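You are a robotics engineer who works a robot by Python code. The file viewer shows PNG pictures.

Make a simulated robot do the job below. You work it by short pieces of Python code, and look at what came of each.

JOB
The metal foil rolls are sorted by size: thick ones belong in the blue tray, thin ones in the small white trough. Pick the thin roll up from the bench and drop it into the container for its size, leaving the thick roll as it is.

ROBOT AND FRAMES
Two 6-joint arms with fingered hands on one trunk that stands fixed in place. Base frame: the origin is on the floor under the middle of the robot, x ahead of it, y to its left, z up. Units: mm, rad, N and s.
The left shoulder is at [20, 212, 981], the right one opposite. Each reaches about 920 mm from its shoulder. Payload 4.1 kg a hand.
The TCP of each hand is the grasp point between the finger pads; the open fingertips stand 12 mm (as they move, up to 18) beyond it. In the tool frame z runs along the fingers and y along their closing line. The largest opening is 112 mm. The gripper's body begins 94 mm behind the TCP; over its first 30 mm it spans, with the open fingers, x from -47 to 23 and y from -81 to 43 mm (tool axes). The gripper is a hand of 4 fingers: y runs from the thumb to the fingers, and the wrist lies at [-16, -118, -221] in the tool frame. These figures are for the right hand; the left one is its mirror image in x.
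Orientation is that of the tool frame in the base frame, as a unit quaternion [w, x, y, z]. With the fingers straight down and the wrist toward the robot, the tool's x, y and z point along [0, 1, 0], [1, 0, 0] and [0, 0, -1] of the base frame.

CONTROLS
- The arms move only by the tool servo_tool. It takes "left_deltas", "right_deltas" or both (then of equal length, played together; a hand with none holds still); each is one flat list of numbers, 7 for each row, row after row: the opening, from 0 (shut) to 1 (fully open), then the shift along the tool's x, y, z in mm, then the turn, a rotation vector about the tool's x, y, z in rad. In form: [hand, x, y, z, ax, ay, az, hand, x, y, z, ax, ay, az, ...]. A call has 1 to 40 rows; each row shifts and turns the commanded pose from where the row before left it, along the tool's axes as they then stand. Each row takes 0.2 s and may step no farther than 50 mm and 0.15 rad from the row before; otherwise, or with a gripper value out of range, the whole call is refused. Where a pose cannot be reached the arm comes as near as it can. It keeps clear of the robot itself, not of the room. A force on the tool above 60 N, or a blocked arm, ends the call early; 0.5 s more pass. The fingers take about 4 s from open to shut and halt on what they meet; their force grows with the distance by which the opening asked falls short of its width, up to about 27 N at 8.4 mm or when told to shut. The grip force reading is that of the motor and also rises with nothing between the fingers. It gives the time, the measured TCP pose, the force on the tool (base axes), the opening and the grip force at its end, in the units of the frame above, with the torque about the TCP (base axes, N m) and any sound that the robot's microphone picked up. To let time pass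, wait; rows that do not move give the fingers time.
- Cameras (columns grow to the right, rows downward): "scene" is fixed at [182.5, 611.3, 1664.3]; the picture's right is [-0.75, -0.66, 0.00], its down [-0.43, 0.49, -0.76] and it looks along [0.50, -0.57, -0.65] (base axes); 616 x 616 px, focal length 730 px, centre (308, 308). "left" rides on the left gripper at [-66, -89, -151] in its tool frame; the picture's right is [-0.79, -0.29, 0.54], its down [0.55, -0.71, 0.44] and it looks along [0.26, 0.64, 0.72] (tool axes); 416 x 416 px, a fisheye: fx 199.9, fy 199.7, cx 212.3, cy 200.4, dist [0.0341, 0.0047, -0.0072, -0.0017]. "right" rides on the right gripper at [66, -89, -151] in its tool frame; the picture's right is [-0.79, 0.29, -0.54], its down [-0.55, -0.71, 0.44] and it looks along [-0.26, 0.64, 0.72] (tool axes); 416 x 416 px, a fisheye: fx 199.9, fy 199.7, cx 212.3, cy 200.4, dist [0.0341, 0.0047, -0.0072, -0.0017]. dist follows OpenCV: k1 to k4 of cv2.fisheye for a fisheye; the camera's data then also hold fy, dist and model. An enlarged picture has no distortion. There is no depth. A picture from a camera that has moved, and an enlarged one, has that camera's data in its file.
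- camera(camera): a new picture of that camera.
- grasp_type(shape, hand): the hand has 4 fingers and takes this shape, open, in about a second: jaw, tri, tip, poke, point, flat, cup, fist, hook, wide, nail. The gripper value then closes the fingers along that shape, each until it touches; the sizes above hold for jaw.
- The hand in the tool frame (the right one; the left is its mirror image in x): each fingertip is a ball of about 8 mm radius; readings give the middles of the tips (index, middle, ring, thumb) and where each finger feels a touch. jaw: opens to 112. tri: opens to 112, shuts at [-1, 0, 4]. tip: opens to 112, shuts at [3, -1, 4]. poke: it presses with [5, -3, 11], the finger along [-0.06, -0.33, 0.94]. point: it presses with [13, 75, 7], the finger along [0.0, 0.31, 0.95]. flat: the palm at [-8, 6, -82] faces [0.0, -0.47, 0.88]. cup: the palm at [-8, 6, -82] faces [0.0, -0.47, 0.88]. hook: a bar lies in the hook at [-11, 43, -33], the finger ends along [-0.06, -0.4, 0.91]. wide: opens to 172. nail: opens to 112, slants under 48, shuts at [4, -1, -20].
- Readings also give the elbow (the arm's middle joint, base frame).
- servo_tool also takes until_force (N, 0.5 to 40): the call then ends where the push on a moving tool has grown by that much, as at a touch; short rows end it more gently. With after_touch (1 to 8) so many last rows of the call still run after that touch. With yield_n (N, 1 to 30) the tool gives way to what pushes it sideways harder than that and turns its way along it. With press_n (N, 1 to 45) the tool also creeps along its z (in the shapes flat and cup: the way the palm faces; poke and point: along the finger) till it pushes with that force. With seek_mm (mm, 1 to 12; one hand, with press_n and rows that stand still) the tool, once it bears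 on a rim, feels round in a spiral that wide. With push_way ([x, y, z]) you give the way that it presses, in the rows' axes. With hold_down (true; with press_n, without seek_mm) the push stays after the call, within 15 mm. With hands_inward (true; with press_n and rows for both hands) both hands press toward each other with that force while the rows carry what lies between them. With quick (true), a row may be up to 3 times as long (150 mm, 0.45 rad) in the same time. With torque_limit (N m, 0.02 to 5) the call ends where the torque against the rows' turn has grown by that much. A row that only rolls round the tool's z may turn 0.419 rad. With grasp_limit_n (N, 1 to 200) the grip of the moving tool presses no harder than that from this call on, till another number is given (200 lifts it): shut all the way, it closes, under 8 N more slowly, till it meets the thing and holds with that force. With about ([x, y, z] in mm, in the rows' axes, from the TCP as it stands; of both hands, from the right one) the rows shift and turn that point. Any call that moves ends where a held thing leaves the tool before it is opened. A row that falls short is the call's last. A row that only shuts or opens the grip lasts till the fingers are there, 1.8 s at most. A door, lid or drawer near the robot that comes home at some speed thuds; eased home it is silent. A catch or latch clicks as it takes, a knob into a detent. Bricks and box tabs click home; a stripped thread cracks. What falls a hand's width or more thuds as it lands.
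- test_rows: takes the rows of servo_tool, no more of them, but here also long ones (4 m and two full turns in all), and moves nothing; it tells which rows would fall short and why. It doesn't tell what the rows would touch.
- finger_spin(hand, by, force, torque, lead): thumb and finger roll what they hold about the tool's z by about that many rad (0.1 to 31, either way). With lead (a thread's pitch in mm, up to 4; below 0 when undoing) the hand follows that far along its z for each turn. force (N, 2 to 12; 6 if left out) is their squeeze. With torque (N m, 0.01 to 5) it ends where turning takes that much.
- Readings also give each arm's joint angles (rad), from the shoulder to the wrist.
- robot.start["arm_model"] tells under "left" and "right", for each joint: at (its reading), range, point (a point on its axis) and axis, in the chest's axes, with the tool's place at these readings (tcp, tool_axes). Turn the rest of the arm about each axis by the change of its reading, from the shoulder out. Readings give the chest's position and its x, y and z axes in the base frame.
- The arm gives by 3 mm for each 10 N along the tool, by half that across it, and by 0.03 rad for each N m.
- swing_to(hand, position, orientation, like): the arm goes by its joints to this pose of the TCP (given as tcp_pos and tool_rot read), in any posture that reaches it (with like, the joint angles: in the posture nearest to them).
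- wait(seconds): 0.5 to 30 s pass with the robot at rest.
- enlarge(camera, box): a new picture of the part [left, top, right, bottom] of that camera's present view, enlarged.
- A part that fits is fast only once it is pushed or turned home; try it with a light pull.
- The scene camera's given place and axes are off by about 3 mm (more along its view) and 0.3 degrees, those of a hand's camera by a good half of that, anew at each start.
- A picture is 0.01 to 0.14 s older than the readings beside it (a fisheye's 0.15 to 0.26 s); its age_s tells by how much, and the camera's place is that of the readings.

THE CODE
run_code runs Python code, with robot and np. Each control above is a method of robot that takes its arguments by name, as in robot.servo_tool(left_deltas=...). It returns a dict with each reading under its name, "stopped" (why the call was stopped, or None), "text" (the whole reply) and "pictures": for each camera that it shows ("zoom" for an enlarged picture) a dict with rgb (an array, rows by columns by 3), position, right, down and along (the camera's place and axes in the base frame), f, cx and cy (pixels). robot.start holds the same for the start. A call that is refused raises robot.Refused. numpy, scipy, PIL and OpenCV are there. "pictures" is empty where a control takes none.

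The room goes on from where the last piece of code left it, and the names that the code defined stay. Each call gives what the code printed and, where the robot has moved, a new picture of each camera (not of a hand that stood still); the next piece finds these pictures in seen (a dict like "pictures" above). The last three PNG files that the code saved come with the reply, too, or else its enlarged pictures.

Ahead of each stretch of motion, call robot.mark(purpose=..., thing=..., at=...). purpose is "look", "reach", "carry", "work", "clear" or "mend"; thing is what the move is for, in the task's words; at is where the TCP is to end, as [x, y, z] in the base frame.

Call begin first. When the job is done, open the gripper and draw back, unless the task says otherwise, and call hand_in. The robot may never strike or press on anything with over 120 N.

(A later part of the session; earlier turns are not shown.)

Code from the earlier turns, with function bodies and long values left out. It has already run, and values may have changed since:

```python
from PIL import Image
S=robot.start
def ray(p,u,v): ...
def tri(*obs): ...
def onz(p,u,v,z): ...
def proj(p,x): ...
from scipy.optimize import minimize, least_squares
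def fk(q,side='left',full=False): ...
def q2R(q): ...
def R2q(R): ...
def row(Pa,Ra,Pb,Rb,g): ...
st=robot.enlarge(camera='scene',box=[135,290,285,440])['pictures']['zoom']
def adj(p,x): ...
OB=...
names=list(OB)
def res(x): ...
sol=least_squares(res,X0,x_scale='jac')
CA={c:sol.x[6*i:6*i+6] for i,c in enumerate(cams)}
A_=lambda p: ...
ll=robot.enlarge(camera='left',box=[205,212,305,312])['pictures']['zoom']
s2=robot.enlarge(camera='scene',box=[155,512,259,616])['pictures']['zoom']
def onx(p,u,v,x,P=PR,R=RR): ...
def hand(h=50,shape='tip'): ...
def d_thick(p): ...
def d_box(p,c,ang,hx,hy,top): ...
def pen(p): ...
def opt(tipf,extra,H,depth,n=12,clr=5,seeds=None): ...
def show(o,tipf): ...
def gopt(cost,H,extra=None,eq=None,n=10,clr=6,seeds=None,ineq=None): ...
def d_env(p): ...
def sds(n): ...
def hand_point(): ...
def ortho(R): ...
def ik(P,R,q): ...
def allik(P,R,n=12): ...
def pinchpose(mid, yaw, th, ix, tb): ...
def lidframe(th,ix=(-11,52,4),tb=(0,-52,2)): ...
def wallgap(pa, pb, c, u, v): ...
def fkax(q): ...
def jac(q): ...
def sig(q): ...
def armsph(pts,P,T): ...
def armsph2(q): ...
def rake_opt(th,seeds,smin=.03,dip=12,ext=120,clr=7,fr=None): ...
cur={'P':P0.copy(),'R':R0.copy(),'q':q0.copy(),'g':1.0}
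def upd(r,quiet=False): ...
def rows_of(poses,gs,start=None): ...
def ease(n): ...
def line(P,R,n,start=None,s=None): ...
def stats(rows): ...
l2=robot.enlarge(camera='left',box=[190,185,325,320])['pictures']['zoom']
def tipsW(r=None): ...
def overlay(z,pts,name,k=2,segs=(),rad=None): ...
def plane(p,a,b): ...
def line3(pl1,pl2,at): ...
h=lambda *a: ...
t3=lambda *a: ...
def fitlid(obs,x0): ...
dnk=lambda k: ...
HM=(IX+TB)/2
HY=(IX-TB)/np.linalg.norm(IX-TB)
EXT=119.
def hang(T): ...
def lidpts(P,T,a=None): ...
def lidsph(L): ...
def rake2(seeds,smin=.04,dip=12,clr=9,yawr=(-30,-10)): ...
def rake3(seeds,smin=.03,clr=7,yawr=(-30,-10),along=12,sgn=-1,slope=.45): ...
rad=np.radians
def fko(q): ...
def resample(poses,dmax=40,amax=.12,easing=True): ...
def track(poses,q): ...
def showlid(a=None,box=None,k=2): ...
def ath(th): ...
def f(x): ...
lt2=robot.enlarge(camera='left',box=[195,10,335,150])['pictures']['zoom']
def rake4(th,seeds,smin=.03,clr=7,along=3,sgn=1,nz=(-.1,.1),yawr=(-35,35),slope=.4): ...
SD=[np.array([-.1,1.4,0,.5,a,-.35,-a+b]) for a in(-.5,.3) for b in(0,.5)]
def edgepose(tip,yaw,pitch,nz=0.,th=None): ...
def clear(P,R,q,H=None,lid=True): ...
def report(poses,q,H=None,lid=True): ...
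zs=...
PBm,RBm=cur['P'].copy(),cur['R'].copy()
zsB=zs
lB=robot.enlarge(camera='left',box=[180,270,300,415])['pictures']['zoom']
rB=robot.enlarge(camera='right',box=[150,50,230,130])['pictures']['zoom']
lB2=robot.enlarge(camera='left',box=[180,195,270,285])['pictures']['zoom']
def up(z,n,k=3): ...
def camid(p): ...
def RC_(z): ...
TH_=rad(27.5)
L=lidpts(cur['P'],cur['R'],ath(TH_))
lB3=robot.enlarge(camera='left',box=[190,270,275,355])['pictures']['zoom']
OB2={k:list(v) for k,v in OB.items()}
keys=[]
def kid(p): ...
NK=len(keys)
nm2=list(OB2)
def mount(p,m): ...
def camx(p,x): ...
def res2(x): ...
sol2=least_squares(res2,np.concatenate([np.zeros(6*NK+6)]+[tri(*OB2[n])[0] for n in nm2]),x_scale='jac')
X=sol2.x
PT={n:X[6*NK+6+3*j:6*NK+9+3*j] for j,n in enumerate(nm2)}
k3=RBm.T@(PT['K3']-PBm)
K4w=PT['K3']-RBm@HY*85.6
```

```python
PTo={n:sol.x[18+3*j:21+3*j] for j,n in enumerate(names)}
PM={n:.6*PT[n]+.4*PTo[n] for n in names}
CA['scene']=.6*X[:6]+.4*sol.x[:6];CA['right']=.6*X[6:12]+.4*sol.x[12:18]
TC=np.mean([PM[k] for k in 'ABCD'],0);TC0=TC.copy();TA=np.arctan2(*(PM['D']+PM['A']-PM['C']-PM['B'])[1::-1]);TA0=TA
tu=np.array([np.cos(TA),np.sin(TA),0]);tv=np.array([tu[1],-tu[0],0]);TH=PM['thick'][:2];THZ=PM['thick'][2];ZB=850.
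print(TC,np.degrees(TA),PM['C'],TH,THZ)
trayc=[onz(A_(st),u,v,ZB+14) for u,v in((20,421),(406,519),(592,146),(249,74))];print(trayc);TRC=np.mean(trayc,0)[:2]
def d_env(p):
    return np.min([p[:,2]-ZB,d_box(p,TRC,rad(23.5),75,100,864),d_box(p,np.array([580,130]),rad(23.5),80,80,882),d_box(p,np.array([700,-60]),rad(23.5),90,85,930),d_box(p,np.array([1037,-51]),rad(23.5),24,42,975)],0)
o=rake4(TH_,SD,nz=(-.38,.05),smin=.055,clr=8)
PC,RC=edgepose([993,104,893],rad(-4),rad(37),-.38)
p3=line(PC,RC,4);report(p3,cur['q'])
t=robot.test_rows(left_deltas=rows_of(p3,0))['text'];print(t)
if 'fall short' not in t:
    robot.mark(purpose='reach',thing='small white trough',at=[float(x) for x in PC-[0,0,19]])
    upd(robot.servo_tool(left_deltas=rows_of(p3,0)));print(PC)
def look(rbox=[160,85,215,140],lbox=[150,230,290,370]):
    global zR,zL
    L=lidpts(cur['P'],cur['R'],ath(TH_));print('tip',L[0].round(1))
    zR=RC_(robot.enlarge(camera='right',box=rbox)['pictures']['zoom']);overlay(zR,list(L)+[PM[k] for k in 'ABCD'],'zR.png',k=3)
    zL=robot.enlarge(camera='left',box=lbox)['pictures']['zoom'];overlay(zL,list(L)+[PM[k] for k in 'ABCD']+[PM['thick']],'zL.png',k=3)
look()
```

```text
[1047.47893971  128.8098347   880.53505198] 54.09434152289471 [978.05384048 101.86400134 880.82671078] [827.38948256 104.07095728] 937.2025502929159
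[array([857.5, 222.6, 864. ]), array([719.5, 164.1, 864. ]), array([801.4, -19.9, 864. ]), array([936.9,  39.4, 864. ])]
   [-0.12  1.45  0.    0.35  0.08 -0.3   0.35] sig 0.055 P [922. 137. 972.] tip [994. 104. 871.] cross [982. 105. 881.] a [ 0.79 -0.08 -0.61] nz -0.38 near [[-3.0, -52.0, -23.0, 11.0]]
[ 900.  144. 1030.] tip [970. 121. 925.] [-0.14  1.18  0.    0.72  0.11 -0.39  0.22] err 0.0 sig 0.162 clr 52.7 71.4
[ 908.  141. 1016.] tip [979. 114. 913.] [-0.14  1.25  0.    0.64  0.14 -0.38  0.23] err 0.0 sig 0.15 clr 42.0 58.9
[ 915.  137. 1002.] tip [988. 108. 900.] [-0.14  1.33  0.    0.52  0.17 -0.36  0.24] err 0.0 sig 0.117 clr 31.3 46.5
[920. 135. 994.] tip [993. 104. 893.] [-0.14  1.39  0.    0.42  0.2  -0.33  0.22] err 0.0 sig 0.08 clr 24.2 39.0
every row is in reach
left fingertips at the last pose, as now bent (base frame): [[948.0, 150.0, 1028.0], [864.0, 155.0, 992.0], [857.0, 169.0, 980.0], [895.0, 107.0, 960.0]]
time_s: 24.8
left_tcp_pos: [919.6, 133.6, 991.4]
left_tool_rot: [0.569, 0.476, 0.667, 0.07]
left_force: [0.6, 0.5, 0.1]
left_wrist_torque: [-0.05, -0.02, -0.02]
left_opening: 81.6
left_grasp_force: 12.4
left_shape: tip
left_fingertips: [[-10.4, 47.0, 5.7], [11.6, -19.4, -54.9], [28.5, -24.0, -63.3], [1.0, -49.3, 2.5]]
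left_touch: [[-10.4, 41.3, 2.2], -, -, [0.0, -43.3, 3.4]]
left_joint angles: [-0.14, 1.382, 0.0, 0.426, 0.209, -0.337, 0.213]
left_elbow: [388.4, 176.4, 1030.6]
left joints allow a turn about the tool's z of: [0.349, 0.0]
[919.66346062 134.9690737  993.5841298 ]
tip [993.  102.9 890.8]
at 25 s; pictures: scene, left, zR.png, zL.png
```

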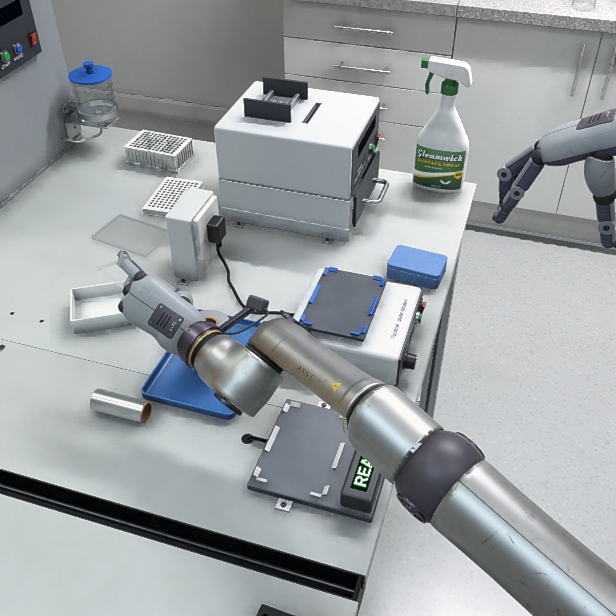

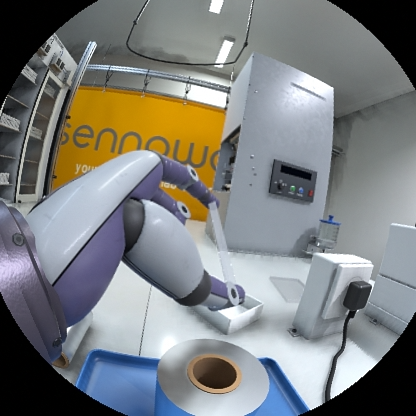

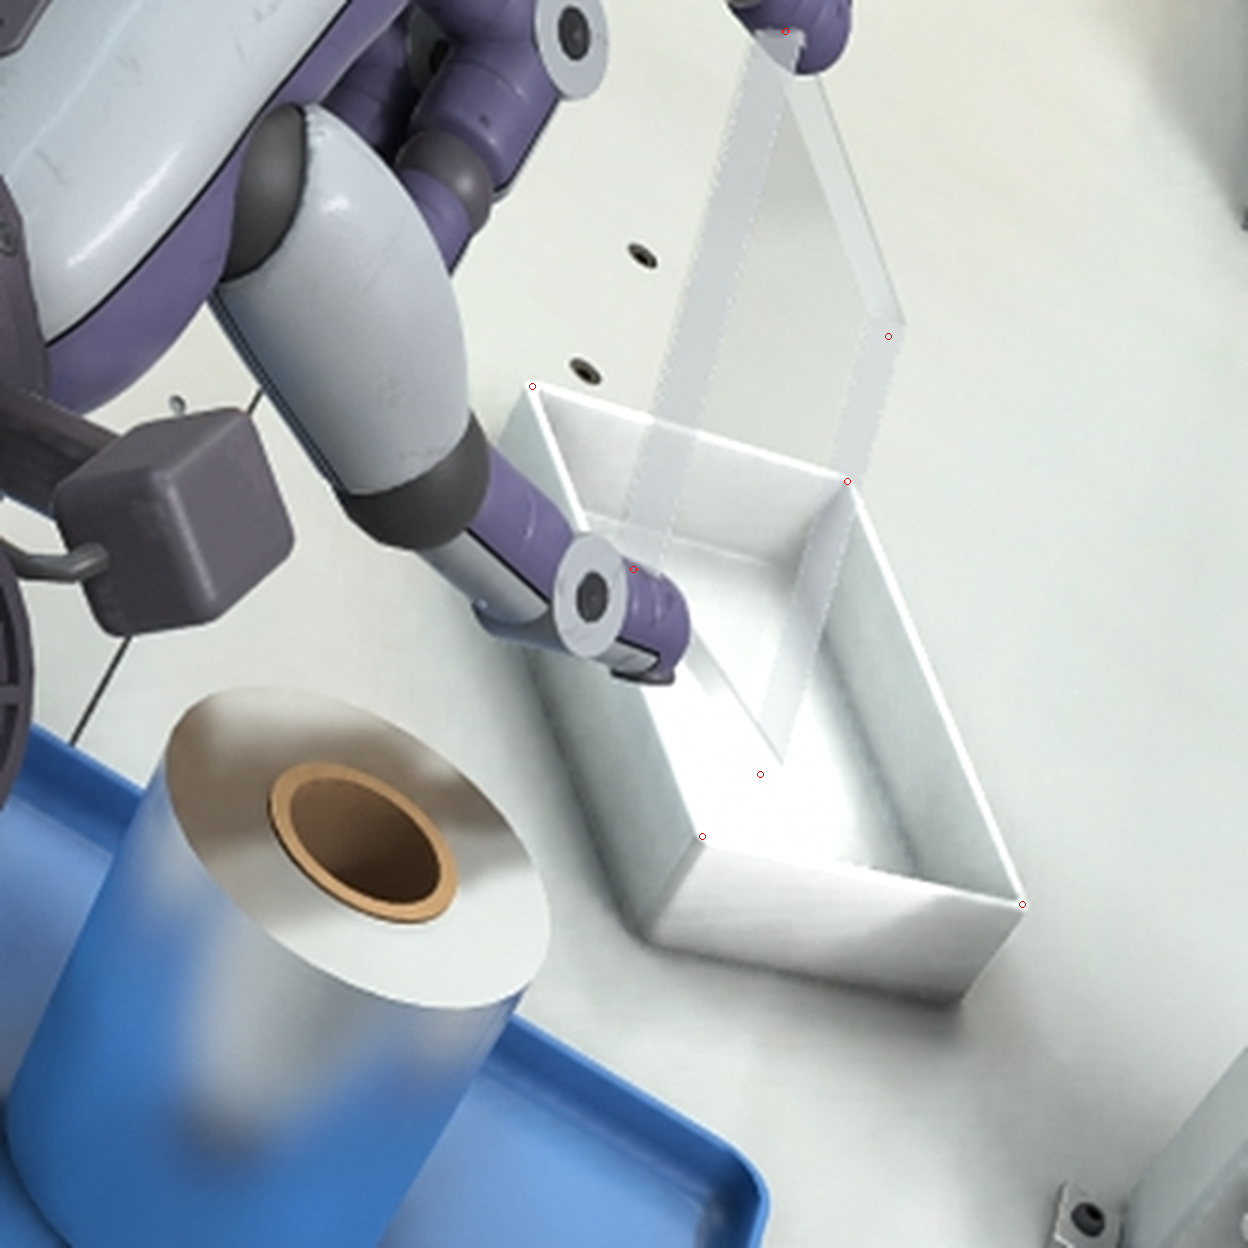

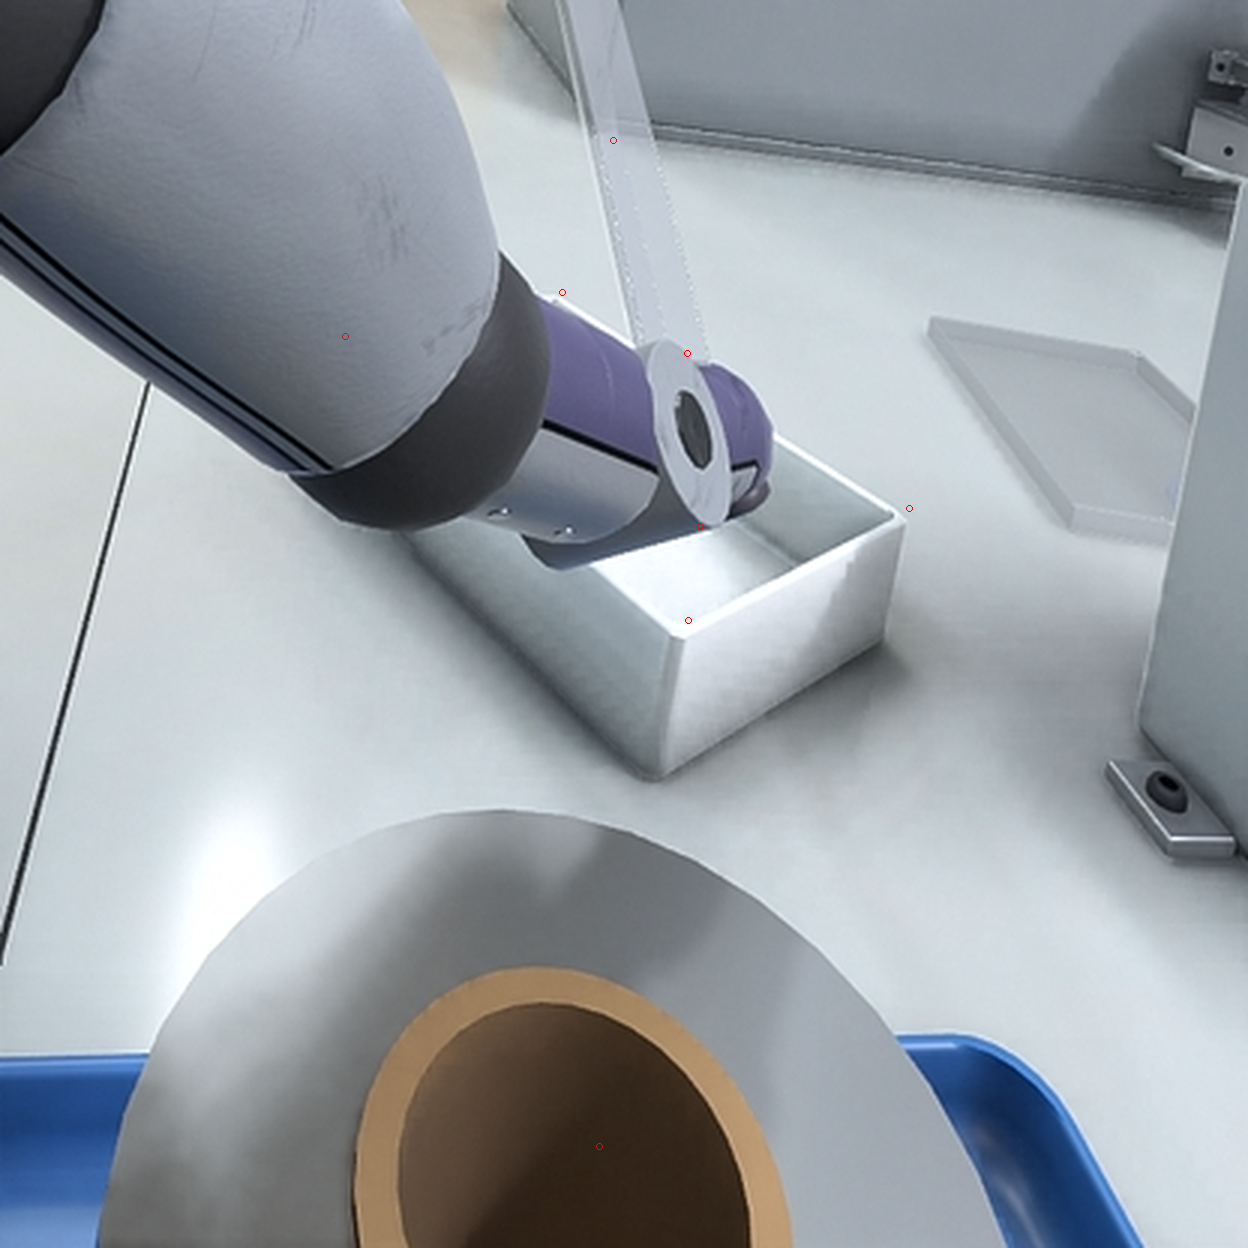

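```python
_hand=hand
def hand(h=50,shape='tip'):
    k=h/64;return np.vstack([_hand(h,shape),[[-8,-25-35*k,-22,11],[7,-25-35*k,-22,11],[-70,-98,-161,20]]])
def pullpose(x,y,z,yaw,pitch,nz): return edgepose([x,y,z],rad(yaw),rad(pitch),nz)
way=[(993,102.5,884,-4,37,-.38),(993,102,877,-4,37,-.38),(992.5,102,872,-4,37.3,-.38),(988,102.5,870.5,-4.5,39,-.37),(982,104,870,-5.5,41,-.35),(976,106,869.5,-7,43,-.33),(970,109,869,-9,44.5,-.31),(964,112.5,868.5,-11,46,-.29),(958,116.5,868,-13,47.5,-.27)]
p4=[pullpose(*w) for w in way];report(p4,cur['q'])
t=robot.test_rows(left_deltas=rows_of(p4,0))['text'];print(t)
if 'fall short' not in t and min(clear(P,R,q)[0] for (P,R),(q,e) in zip(p4,track(p4,cur['q'])))>5:
    robot.mark(purpose='work',thing='small white trough, drawn within reach',at=[float(x) for x in p4[-1][0]])
    upd(robot.servo_tool(left_deltas=rows_of(p4,0),until_force=5));look()
```

```text
[920. 133. 985.] tip [993. 102. 884.] [-0.13  1.4   0.    0.42  0.19 -0.35  0.24] err 0.0 sig 0.083 clr 11.6 30.0
[920. 133. 978.] tip [993. 102. 877.] [-0.13  1.41  0.    0.42  0.17 -0.36  0.25] err 0.0 sig 0.085 clr 6.8 23.0
[920. 133. 973.] tip [992. 102. 872.] [-0.13  1.42  0.    0.42  0.18 -0.36  0.25] err 0.0 sig 0.084 clr 4.7 18.0
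[918. 134. 974.] tip [988. 102. 870.] [-0.13  1.39  0.    0.44  0.2  -0.32  0.23] err 0.0 sig 0.087 clr 4.1 16.5
[917. 136. 976.] tip [982. 104. 870.] [-0.12  1.36  0.    0.47  0.16 -0.28  0.26] err 0.0 sig 0.089 clr 5.4 16.0
[916. 138. 978.] tip [976. 106. 870.] [-0.11  1.34  0.    0.48  0.05 -0.23  0.35] err 0.0 sig 0.092 clr 8.2 15.5
[914. 142. 979.] tip [970. 109. 869.] [-0.1   1.33  0.    0.54 -0.2  -0.22  0.58] err 0.0 sig 0.099 clr 11.4 15.0
[912. 146. 981.] tip [964. 112. 868.] [-0.07  1.31  0.    0.58 -0.48 -0.23  0.84] err 0.0 sig 0.08 clr 15.5 14.5
[910. 151. 982.] tip [958. 116. 868.] [-0.03  1.31  0.    0.59 -0.81 -0.25  1.13] err 0.0 sig 0.06 clr 18.3 14.0
every row is in reach
left fingertips at the last pose, as now bent (base frame): [[947.0, 157.0, 1014.0], [861.0, 184.0, 994.0], [855.0, 199.0, 985.0], [875.0, 133.0, 954.0]]
at 25 s; pictures: scene
```

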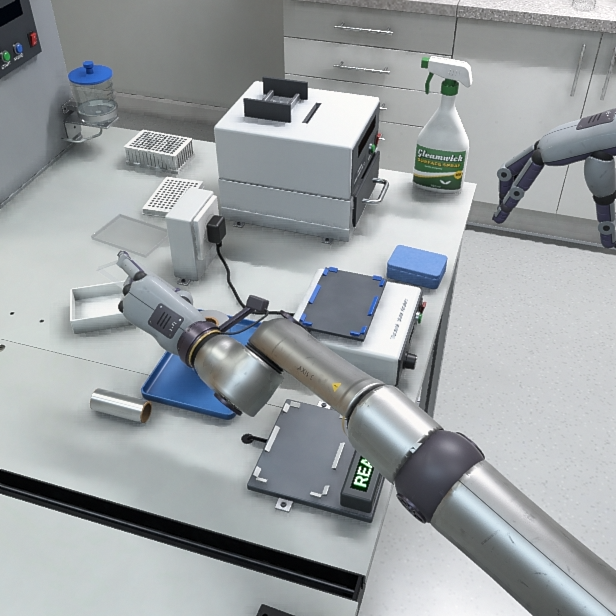

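```python
way=[(993,102.5,884,-4,37.5,-.38),(993,102,878,-4,37.8,-.38),(992.5,102,873,-4,38.2,-.38),(988,102.5,871.5,-4.5,40,-.37),(982,104,870.5,-5,41.8,-.35),(976,106,869.5,-6,43,-.33),(970,109,869,-7,44,-.31),(964,112.5,868.5,-8,45,-.29),(958,116.5,868,-9,45.5,-.27)]
rest=[(946,125,868,-11,46,-.25),(934,134,868,-13,46,-.22),(922,143,868,-15,46,-.2),(908,154,868,-17,46,-.18)]
p4=[pullpose(*w) for w in way];report(p4+[pullpose(*w) for w in rest],cur['q'])
t=robot.test_rows(left_deltas=rows_of(p4,0))['text'];print(t)
if 'fall short' not in t and min(clear(P,R,q)[0] for (P,R),(q,e) in zip(p4,track(p4,cur['q'])))>5:
    robot.mark(purpose='work',thing='small white trough, drawn within reach',at=[float(x) for x in p4[-1][0]])
    upd(robot.servo_tool(left_deltas=rows_of(p4,0),until_force=5));look()
```

```text
[920. 134. 985.] tip [993. 102. 884.] [-0.14  1.41  0.    0.39  0.23 -0.31  0.2 ] err 0.0 sig 0.067 clr 12.7 30.0
[921. 133. 980.] tip [993. 102. 878.] [-0.13  1.42  0.    0.37  0.24 -0.3   0.19] err 0.0 sig 0.06 clr 9.1 24.0
[921. 133. 975.] tip [992. 102. 873.] [-0.13  1.43  0.    0.36  0.26 -0.3   0.18] err 0.0 sig 0.055 clr 6.7 19.0
[920. 134. 976.] tip [988. 102. 872.] [-0.13  1.41  0.    0.36  0.31 -0.25  0.13] err 0.0 sig 0.048 clr 6.7 17.5
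[918. 135. 977.] tip [982. 104. 870.] [-0.13  1.37  0.    0.4   0.3  -0.22  0.12] err 0.0 sig 0.049 clr 7.0 16.5
[915. 137. 978.] tip [976. 106. 870.] [-0.12  1.34  0.    0.48  0.16 -0.22  0.25] err 0.0 sig 0.076 clr 7.3 15.5
[912. 140. 979.] tip [970. 109. 869.] [-0.11  1.31  0.    0.56 -0.   -0.24  0.39] err 0.0 sig 0.111 clr 8.5 15.0
[908. 144. 980.] tip [964. 113. 868.] [-0.1   1.28  0.    0.62 -0.16 -0.25  0.52] err 0.0 sig 0.12 clr 10.5 14.5
[904. 147. 980.] tip [958. 116. 868.] [-0.08  1.25  0.    0.69 -0.33 -0.28  0.66] err 0.0 sig 0.123 clr 11.7 14.0
[895. 157. 981.] tip [946. 125. 868.] [-0.04  1.2   0.    0.81 -0.53 -0.35  0.81] err 0.0 sig 0.134 clr 11.1 14.0
[884. 165. 982.] tip [934. 134. 868.] [ 0.    1.16  0.    0.89 -0.73 -0.42  0.95] err 0.0 sig 0.139 clr 14.2 14.0
[873. 175. 982.] tip [922. 143. 868.] [ 0.04  1.13  0.    0.95 -0.89 -0.48  1.05] err 0.0 sig 0.144 clr 21.5 14.0
[860. 186. 983.] tip [908. 154. 868.] [ 0.09  1.1   0.    1.   -1.02 -0.55  1.13] err 0.0 sig 0.15 clr 33.9 14.0
every row is in reach
left fingertips at the last pose, as now bent (base frame): [[939.0, 156.0, 1014.0], [853.0, 177.0, 990.0], [846.0, 193.0, 981.0], [871.0, 128.0, 951.0]]
time_s: 27.1
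left_tcp_pos: [905.6, 148.4, 982.5]
left_tool_rot: [0.503, 0.556, 0.662, 0.023]
left_force: [0.4, 0.6, 0.8]
left_wrist_torque: [0.0, -0.04, 0.01]
left_opening: 81.8
left_grasp_force: 11.9
left_shape: tip
left_fingertips: [[-10.4, 47.0, 5.7], [11.6, -19.4, -54.9], [28.5, -24.0, -63.3], [0.1, -49.2, 2.5]]
left_touch: [[-10.3, 41.9, 4.1], -, -, [-1.1, -42.4, 2.6]]
left_joint angles: [-0.08, 1.244, 0.0, 0.691, -0.312, -0.276, 0.642]
left_elbow: [383.3, 211.2, 1068.3]
left joints allow a turn about the tool's z of: [0.349, 0.0]
tip [959.3 117.6 870.2]
at 27 s; pictures: scene, left, zR.png, zL.png
```

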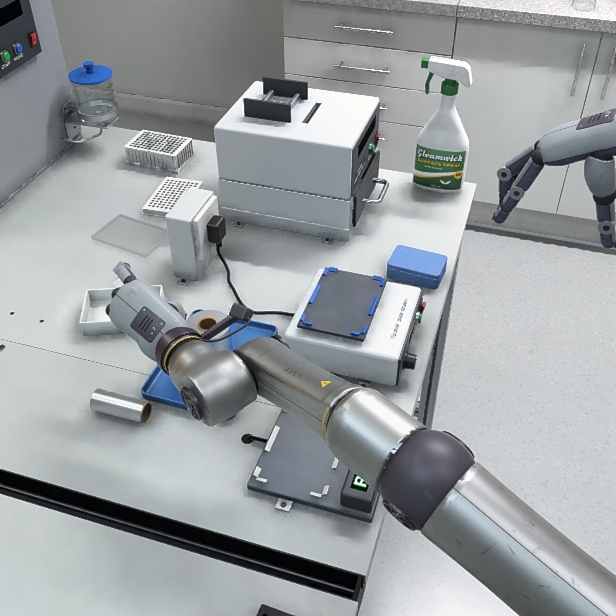

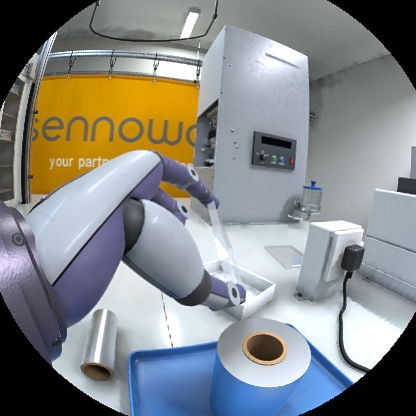

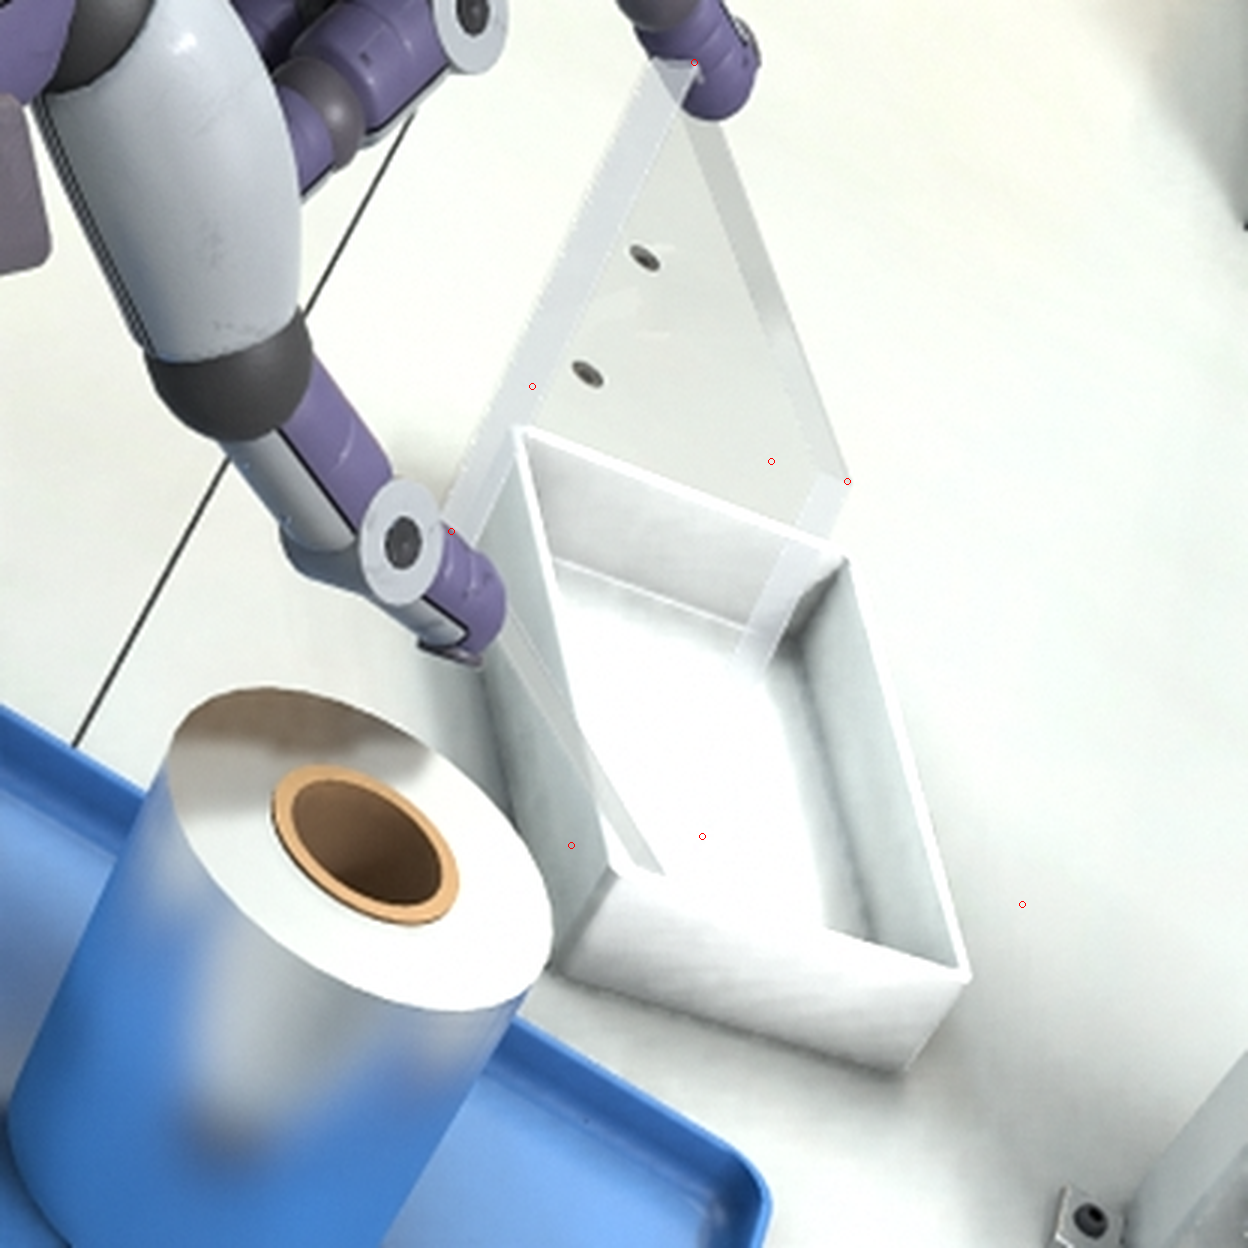

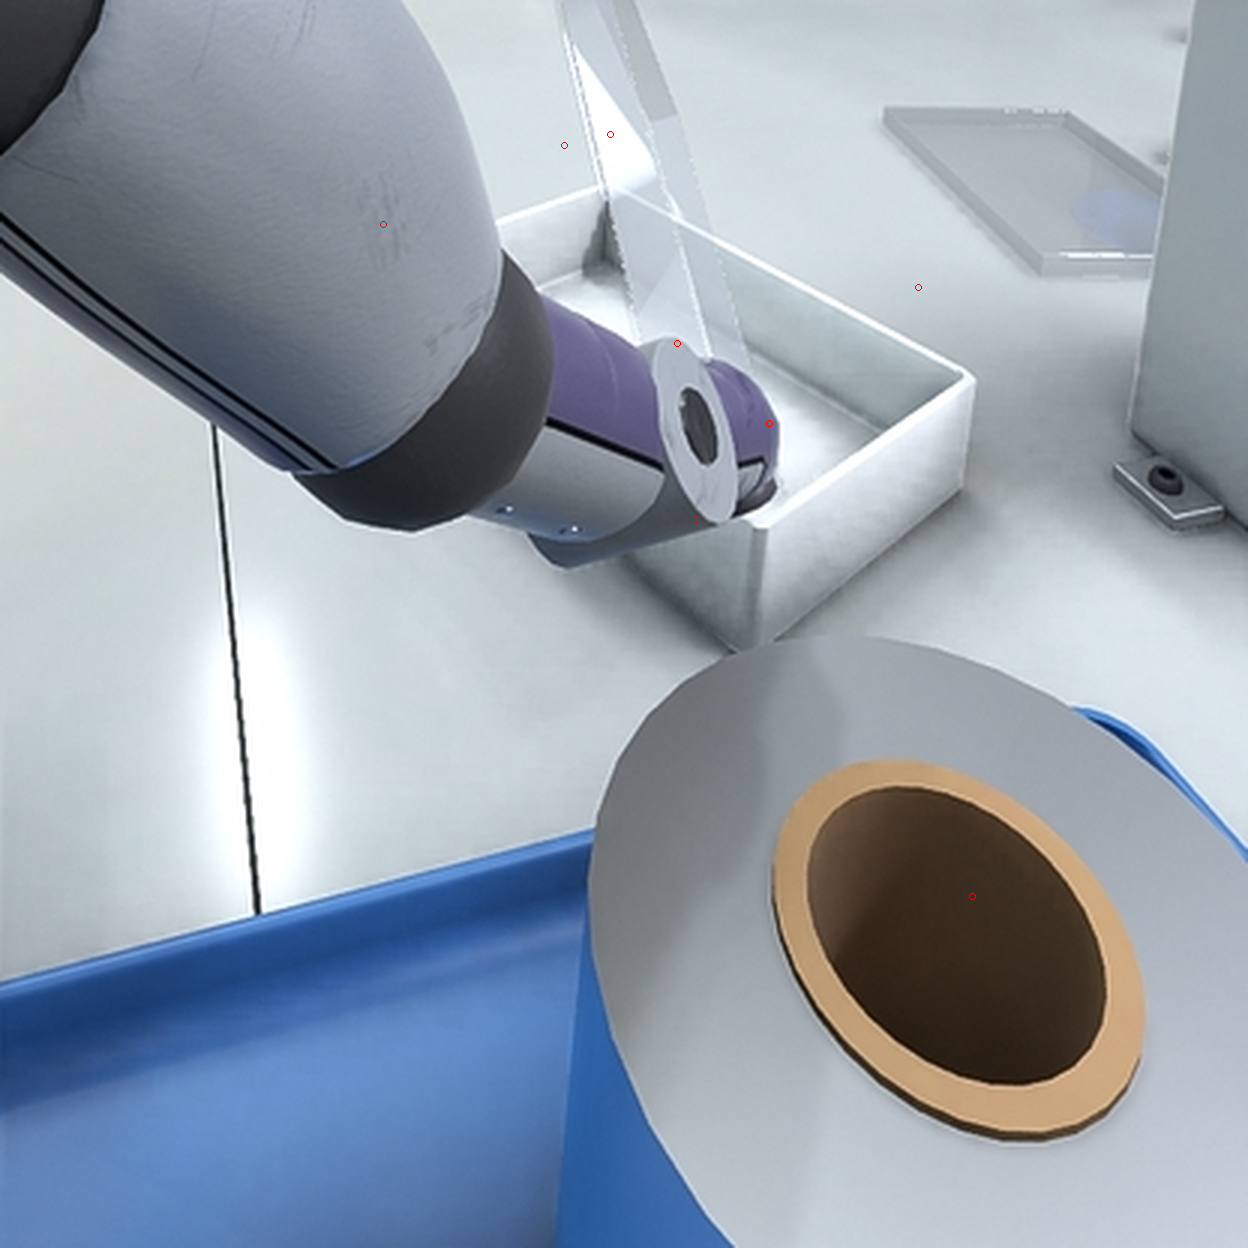

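```python
def trough_from(z,uv,k=3):
    P={n:onz(z,u/k,v/k,TC0[2]) for n,(u,v) in uv.items()}
    loc=dict(A=(62.5,41),B=(-62.5,41),C=(-62.5,-41),D=(62.5,-41))
    def f(x):
        u=np.array([np.cos(x[2]),np.sin(x[2])]);v=np.array([u[1],-u[0]])
        return np.concatenate([x[:2]+u*loc[n][0]+v*loc[n][1]-P[n][:2] for n in P])
    r=least_squares(f,[1000,130,.9]);print({n:P[n][:2].tolist() for n in P},'centre',r.x[:2].round(1),'yaw',np.degrees(r.x[2]).round(1),'res',abs(r.fun).max().round(1),'| moved',np.linalg.norm(r.x[:2]-TC0[:2]).round(1),'turned',np.degrees(r.x[2]-TA0).round(1))
    return r.x
tp=trough_from(zR,dict(A=(846,553),B=(968,972),C=(616,868),D=(518,429)))
def fit_th(z,uv,k=3):
    r=least_squares(lambda x:proj(z,lidpts(cur['P'],cur['R'],ath(x[0]))[3])*k-np.array(uv),[.3]);print('theta',np.degrees(r.x[0]).round(1),r.fun.round(1));return r.x[0]
TH_=fit_th(zR,(835,478));print(lidpts(cur['P'],cur['R'],ath(TH_)).round(1),(cur['R']@ath(TH_)).round(2),(cur['R']@np.cross(ath(TH_),-HY)).round(2))
l8=robot.enlarge(camera='left',box=[180,195,270,285])['pictures']['zoom']
Image.fromarray(np.hstack([lB2['rgb'],l8['rgb']])).resize((1664,832),Image.LANCZOS).save('cmp.png')
```

```text
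{'A': [1094.1, 141.0], 'B': [1012.4, 50.2], 'C': [950.1, 105.0], 'D': [1034.5, 194.6]} centre [1022.8  122.7] yaw 47.7 res 1.9 | moved 25.4 turned -6.4
theta 21.2 [-5.8 12.2]
[[ 960.5  105.2  874.2]
 [ 870.8  132.5  960.9]
 [ 931.6  156.  1016.4]
 [1021.3  128.8  929.6]] [ 0.7  -0.21 -0.68] [-0.05  0.94 -0.34]
at 27 s; pictures: cmp.png
```

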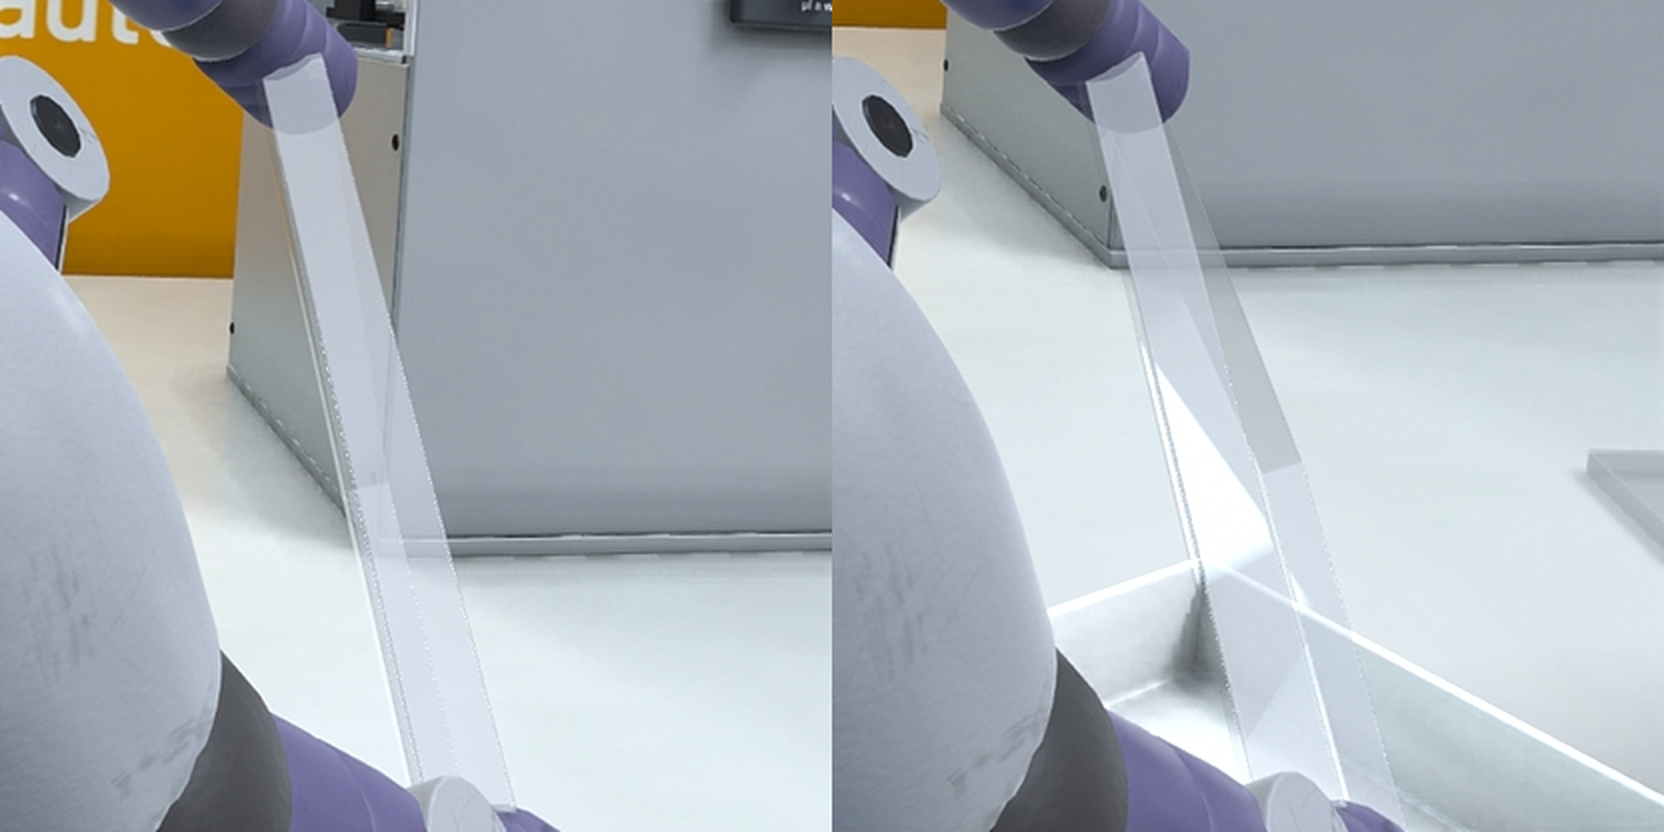

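```python
RHO2=2114.
def tcorn(x):
    u=np.array([np.cos(x[2]),np.sin(x[2])]);v=np.array([u[1],-u[0]])
    return {n:x[:2]+u*a+v*b for n,(a,b) in dict(A=(63.5,42),B=(-63.5,42),C=(-63.5,-42),D=(63.5,-42)).items()}
def traygap(x): return min((c-trayc[0][:2])@[.9175,.3977] for c in tcorn(x).values())
def drag(x,loc,path):
    x=np.array(x,float);g=99
    for d,s in path:
        for i in range(int(s)):
            u=np.array([np.cos(x[2]),np.sin(x[2])]);v=np.array([u[1],-u[0]]);r=u*loc[0]+v*loc[1];e=np.array([np.cos(rad(d)),np.sin(rad(d))])
            w=(r[0]*e[1]-r[1]*e[0])/(RHO2+r@r);x[:2]+=e-w*np.array([-r[1],r[0]]);x[2]+=w;g=min(g,traygap(x))
    u=np.array([np.cos(x[2]),np.sin(x[2])]);v=np.array([u[1],-u[0]])
    return x,x[:2]+u*loc[0]+v*loc[1],g
for a in(-57,-45,-35,-25):
    for d,s in((145,62),(142,70),(139,76)):
        x,c,g=drag(tp,(a,-40),[(d,s)]);print(a,d,s,'start',drag(tp,(a,-40),[])[1].round(),'centre',x[:2].round(),'yaw',np.degrees(x[2]).round(),'contact',c.round(),'gap',round(g,1))
for tip in((966,106),(974,112),(981,120),(988,127)):
    for yaw,pitch in((-25,45),(-35,45),(-35,40),(-40,42)):
        P,R=pullpose(*tip,868,yaw,pitch,0.);q,e=ik(P,R,[0,1.25,0,.7,-1,-.5,1]);print(tip,yaw,pitch,q.round(2),round(e,1),sig(q).round(3),clear(P,R,q))
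```

```text
-57 145 62 start [955. 108.] centre [973. 133.] yaw 27.0 contact [904. 143.] gap 4.5
-57 142 70 start [955. 108.] centre [968. 137.] yaw 23.0 contact [900. 151.] gap 3.6
-57 139 76 start [955. 108.] centre [965. 140.] yaw 21.0 contact [898. 157.] gap 0.2
-45 145 62 start [963. 116.] centre [971. 138.] yaw 29.0 contact [912. 152.] gap 3.4
-45 142 70 start [963. 116.] centre [966. 143.] yaw 26.0 contact [908. 159.] gap 2.5
-45 139 76 start [963. 116.] centre [963. 147.] yaw 23.0 contact [906. 166.] gap 2.2
-35 145 62 start [970. 124.] centre [970. 144.] yaw 32.0 contact [919. 159.] gap 2.7
-35 142 70 start [970. 124.] centre [964. 148.] yaw 29.0 contact [915. 167.] gap 1.6
-35 139 76 start [970. 124.] centre [961. 153.] yaw 26.0 contact [912. 174.] gap 2.3
-25 145 62 start [976. 131.] centre [969. 149.] yaw 36.0 contact [926. 167.] gap 2.2
-25 142 70 start [976. 131.] centre [964. 154.] yaw 33.0 contact [921. 174.] gap 1.0
-25 139 76 start [976. 131.] centre [961. 159.] yaw 31.0 contact [919. 181.] gap 1.5
(966, 106) -25 45 [ 0.07  1.38  0.    0.44 -1.6  -0.53  1.48] 43.1 -0.0 (np.float64(29.1), np.float64(14.0))
(966, 106) -35 45 [ 0.1   1.37  0.    0.44 -1.64 -0.64  1.49] 70.4 0.0 (np.float64(43.1), np.float64(14.0))
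(966, 106) -35 40 [ 0.12  1.39  0.    0.43 -1.55 -0.7   1.4 ] 62.5 -0.0 (np.float64(40.0), np.float64(14.0))
(966, 106) -40 42 [ 0.13  1.38  0.    0.44 -1.6  -0.71  1.44] 80.3 -0.0 (np.float64(49.2), np.float64(14.0))
(974, 112) -25 45 [ 0.07  1.38  0.    0.44 -1.58 -0.52  1.46] 49.6 0.0 (np.float64(36.6), np.float64(14.0))
(974, 112) -35 45 [ 0.11  1.37  0.    0.44 -1.62 -0.62  1.47] 76.7 -0.0 (np.float64(52.7), np.float64(14.0))
(974, 112) -35 40 [ 0.12  1.39  0.    0.43 -1.53 -0.68  1.39] 68.8 -0.0 (np.float64(48.9), np.float64(14.0))
(974, 112) -40 42 [ 0.13  1.38  0.    0.44 -1.59 -0.7   1.43] 86.6 0.0 (np.float64(59.1), np.float64(14.0))
(981, 120) -25 45 [ 0.08  1.38  0.    0.43 -1.56 -0.51  1.44] 55.5 0.0 (np.float64(45.6), np.float64(14.0))
(981, 120) -35 45 [ 0.11  1.37  0.    0.44 -1.6  -0.61  1.46] 82.5 0.0 (np.float64(62.4), np.float64(14.0))
(981, 120) -35 40 [ 0.12  1.39  0.    0.43 -1.52 -0.67  1.38] 74.7 0.0 (np.float64(59.0), np.float64(14.0))
(981, 120) -40 42 [ 0.13  1.38  0.    0.44 -1.57 -0.69  1.42] 92.4 -0.0 (np.float64(69.7), np.float64(14.0))
(988, 127) -25 45 [ 0.08  1.38  0.    0.43 -1.54 -0.5   1.42] 61.4 -0.0 (np.float64(54.4), np.float64(14.0))
(988, 127) -35 45 [ 0.11  1.37  0.    0.44 -1.59 -0.6   1.44] 88.3 0.0 (np.float64(71.6), np.float64(14.0))
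(988, 127) -35 40 [ 0.13  1.39  0.    0.43 -1.51 -0.66  1.36] 80.6 -0.0 (np.float64(68.5), np.float64(14.0))
(988, 127) -40 42 [ 0.13  1.38  0.    0.44 -1.56 -0.68  1.4 ] 98.2 0.0 (np.float64(79.2), np.float64(14.0))
at 27 s; pictures: none, as the robot has not moved
```

```python
def best_pull(tip,d,th,q,pmin=38,smin=.06):
    at=ath(th);nt=np.cross(at,-HY);F=np.array([-np.cos(rad(d)),-np.sin(rad(d)),.35-.42])
    def ineq(P,T,x):
        L=lidpts(P,T,at);s=armsph2(x)
        return [(sig(x)-smin)*1000,*(d_env(s[:,:3])-s[:,3]-15),*(d_thick(lidsph(L))-12),(-(T@at)[2]-np.sin(rad(pmin)))*100,(.25-(T@nt)[2])*100]
    o=gopt(lambda P,T,x:100*((T@nt)@F)**2+2*np.sum((x-q)**2),hand(50),eq=lambda P,T:lidpts(P,T,at)[0]-tip,ineq=ineq,seeds=[q],n=1,clr=8)
    if not o: print(tip,'none');return q
    q=o[0][1];P,T=fk(q);a=T@at
    print(tip,q.round(2),'yaw',np.degrees(np.arctan2(a[1],a[0])).round(1),'pitch',np.degrees(-np.arcsin(a[2])).round(1),'nz',(T@nt)[2].round(2),'load',((T@nt)@F).round(2),'P',P.round())
    return q
n_=cur['R']@np.cross(ath(TH_),-HY);print('now',n_@[.994,-.11,-.07],n_@[.82,-.57,-.07])
for th in(21,12):
    q=cur['q'].copy()
    for s in(0,12,25,40,55,70):
        q=best_pull(np.array([963+s*np.cos(rad(142)),104+s*np.sin(rad(142)),869]).round(),142,rad(th),q)
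    q=cur['q'].copy()
    for s in(0,25,50,70):
        q=best_pull(np.array([985+s*np.cos(rad(142)),121+s*np.sin(rad(142)),869]).round(),142,rad(th),q)
```

```text
now -0.12722113908897317 -0.5499641213628071
[963. 104. 869.] [ 0.03  1.36  0.    0.57 -1.   -0.48  1.13] yaw -20.3 pitch 38.0 nz -0.23 load -0.44 P [902. 145. 975.]
[954. 111. 869.] [ 0.06  1.34  0.    0.6  -1.18 -0.55  1.15] yaw -19.0 pitch 38.0 nz -0.09 load -0.39 P [892. 144. 977.]
[943. 119. 869.] [ 0.09  1.31  0.    0.63 -1.35 -0.63  1.16] yaw -17.8 pitch 38.0 nz 0.04 load -0.32 P [878. 144. 978.]
[931. 129. 869.] [ 0.11  1.26  0.    0.65 -1.57 -0.69  1.14] yaw -14.2 pitch 38.0 nz 0.25 load -0.22 P [862. 138. 977.]
[920. 138. 869.] [ 0.14  1.26  0.    0.65 -1.63 -0.76  1.18] yaw -16.8 pitch 38.0 nz 0.25 load -0.18 P [851. 150. 977.]
[908. 147. 869.] [ 0.17  1.25  0.    0.64 -1.68 -0.83  1.21] yaw -19.3 pitch 38.0 nz 0.25 load -0.14 P [840. 162. 977.]
[985. 121. 869.] [-0.06  1.38  0.    0.5  -0.66 -0.32  0.69] yaw -6.2 pitch 38.0 nz -0.08 load -0.57 P [917. 139. 977.]
[965. 136. 869.] [ 0.01  1.29  0.    0.65 -1.25 -0.44  0.9 ] yaw -3.3 pitch 38.0 nz 0.23 load -0.41 P [895. 133. 977.]
[946. 152. 869.] [ 0.1   1.26  0.    0.66 -1.48 -0.6   1.07] yaw -8.9 pitch 38.0 nz 0.25 load -0.31 P [876. 155. 977.]
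[930. 164. 869.] [ 0.15  1.25  0.    0.65 -1.59 -0.71  1.15] yaw -13.0 pitch 38.0 nz 0.25 load -0.24 P [861. 172. 977.]
[963. 104. 869.] [ 0.02  1.33  0.    0.6  -1.1  -0.46  0.97] yaw -21.6 pitch 38.0 nz -0.07 load -0.33 P [901. 139. 978.]
[954. 111. 869.] [ 0.05  1.3   0.    0.63 -1.3  -0.55  0.97] yaw -19.6 pitch 38.0 nz 0.1 load -0.24 P [888. 134. 978.]
[943. 119. 869.] [ 0.08  1.28  0.    0.65 -1.49 -0.63  0.97] yaw -18.6 pitch 38.0 nz 0.25 load -0.15 P [874. 133. 978.]
[931. 129. 869.] [ 0.12  1.27  0.    0.65 -1.57 -0.71  1.03] yaw -21.6 pitch 38.0 nz 0.25 load -0.1 P [863. 147. 978.]
[920. 138. 869.] [ 0.15  1.26  0.    0.64 -1.62 -0.78  1.07] yaw -24.0 pitch 38.0 nz 0.25 load -0.06 P [852. 159. 978.]
[908. 147. 869.] [ 0.18  1.25  0.    0.64 -1.66 -0.85  1.1 ] yaw -26.5 pitch 38.0 nz 0.25 load -0.02 P [841. 171. 978.]
[985. 121. 869.] [-0.09  1.35  0.    0.53 -0.69 -0.27  0.44] yaw -6.0 pitch 38.0 nz 0.1 load -0.47 P [916. 128. 978.]
[965. 136. 869.] [ 0.03  1.28  0.    0.65 -1.29 -0.48  0.82] yaw -10.8 pitch 38.0 nz 0.25 load -0.28 P [894. 141. 978.]
[946. 152. 869.] [ 0.11  1.26  0.    0.65 -1.49 -0.63  0.97] yaw -16.5 pitch 38.0 nz 0.25 load -0.18 P [876. 164. 978.]
[930. 164. 869.] [ 0.16  1.25  0.    0.65 -1.58 -0.73  1.04] yaw -20.3 pitch 38.0 nz 0.25 load -0.12 P [861. 180. 978.]
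at 27 s; pictures: none, as the robot has not moved
```

```python
TH_=rad(21)
way=[(960.5,105.5,872,-18,41,-.28),(958,108,870.5,-19,39.5,-.2),(954,111,869.5,-18.5,38.5,-.1),(948.5,115,869,-18,38.5,-.03),(943,119.5,869,-17,38.5,.04),(937,124.5,869,-16.5,38.5,.11),(931,130,869,-16,38.5,.18)]
p5=[pullpose(*w) for w in way];report(p5,cur['q'])
t=robot.test_rows(left_deltas=rows_of(p5,0))['text'];print(t)
if 'fall short' not in t and min(clear(P,R,q)[0] for (P,R),(q,e) in zip(p5,track(p5,cur['q'])))>6:
    robot.mark(purpose='work',thing='small white trough, drawn within reach',at=[float(x) for x in p5[-1][0]])
    upd(robot.servo_tool(left_deltas=rows_of(p5,0),until_force=5));look(rbox=[150,85,210,145])
```

```text
[904. 146. 980.] tip [960. 105. 872.] [-0.03  1.28  0.    0.69 -0.68 -0.38  0.9 ] err 0.0 sig 0.106 clr 11.0 18.0
[899. 146. 979.] tip [958. 108. 870.] [ 0.02  1.31  0.    0.66 -0.96 -0.47  1.06] err 0.0 sig 0.084 clr 9.5 16.5
[892. 144. 978.] tip [954. 111. 870.] [ 0.05  1.32  0.    0.63 -1.15 -0.54  1.13] err 0.0 sig 0.068 clr 7.8 15.5
[886. 143. 978.] tip [948. 115. 869.] [ 0.07  1.31  0.    0.63 -1.25 -0.58  1.15] err 0.0 sig 0.064 clr 7.2 15.0
[879. 143. 978.] tip [943. 120. 869.] [ 0.08  1.29  0.    0.67 -1.32 -0.61  1.12] err 0.0 sig 0.071 clr 7.2 15.0
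[872. 143. 979.] tip [937. 124. 869.] [ 0.09  1.28  0.    0.66 -1.42 -0.64  1.15] err 0.0 sig 0.067 clr 9.3 15.0
[864. 145. 978.] tip [931. 130. 869.] [ 0.11  1.27  0.    0.64 -1.53 -0.68  1.18] err 0.0 sig 0.059 clr 13.0 15.0
every row is in reach
left fingertips at the last pose, as now bent (base frame): [[887.0, 120.0, 1013.0], [826.0, 187.0, 996.0], [829.0, 206.0, 995.0], [836.0, 156.0, 939.0]]
time_s: 29.4
left_tcp_pos: [862.6, 143.6, 979.1]
left_tool_rot: [0.413, 0.787, 0.437, 0.136]
left_force: [-0.1, -0.9, 1.8]
left_wrist_torque: [-0.05, -0.11, -0.02]
left_opening: 81.6
left_grasp_force: 12.2
left_shape: tip
left_fingertips: [[-9.7, 47.8, 4.2], [11.6, -19.4, -54.9], [28.5, -24.0, -63.3], [0.8, -47.9, 3.5]]
left_touch: [[-10.0, 43.2, 3.0], -, -, [1.8, -42.3, 3.5]]
left_joint angles: [0.106, 1.244, 0.0, 0.705, -1.482, -0.681, 1.121]
left_elbow: [381.6, 276.1, 1044.9]
left joints allow a turn about the tool's z of: [0.0, -0.698]
tip [929.6 128.6 870. ]
at 29 s; pictures: scene, left, zR.png, zL.png
```

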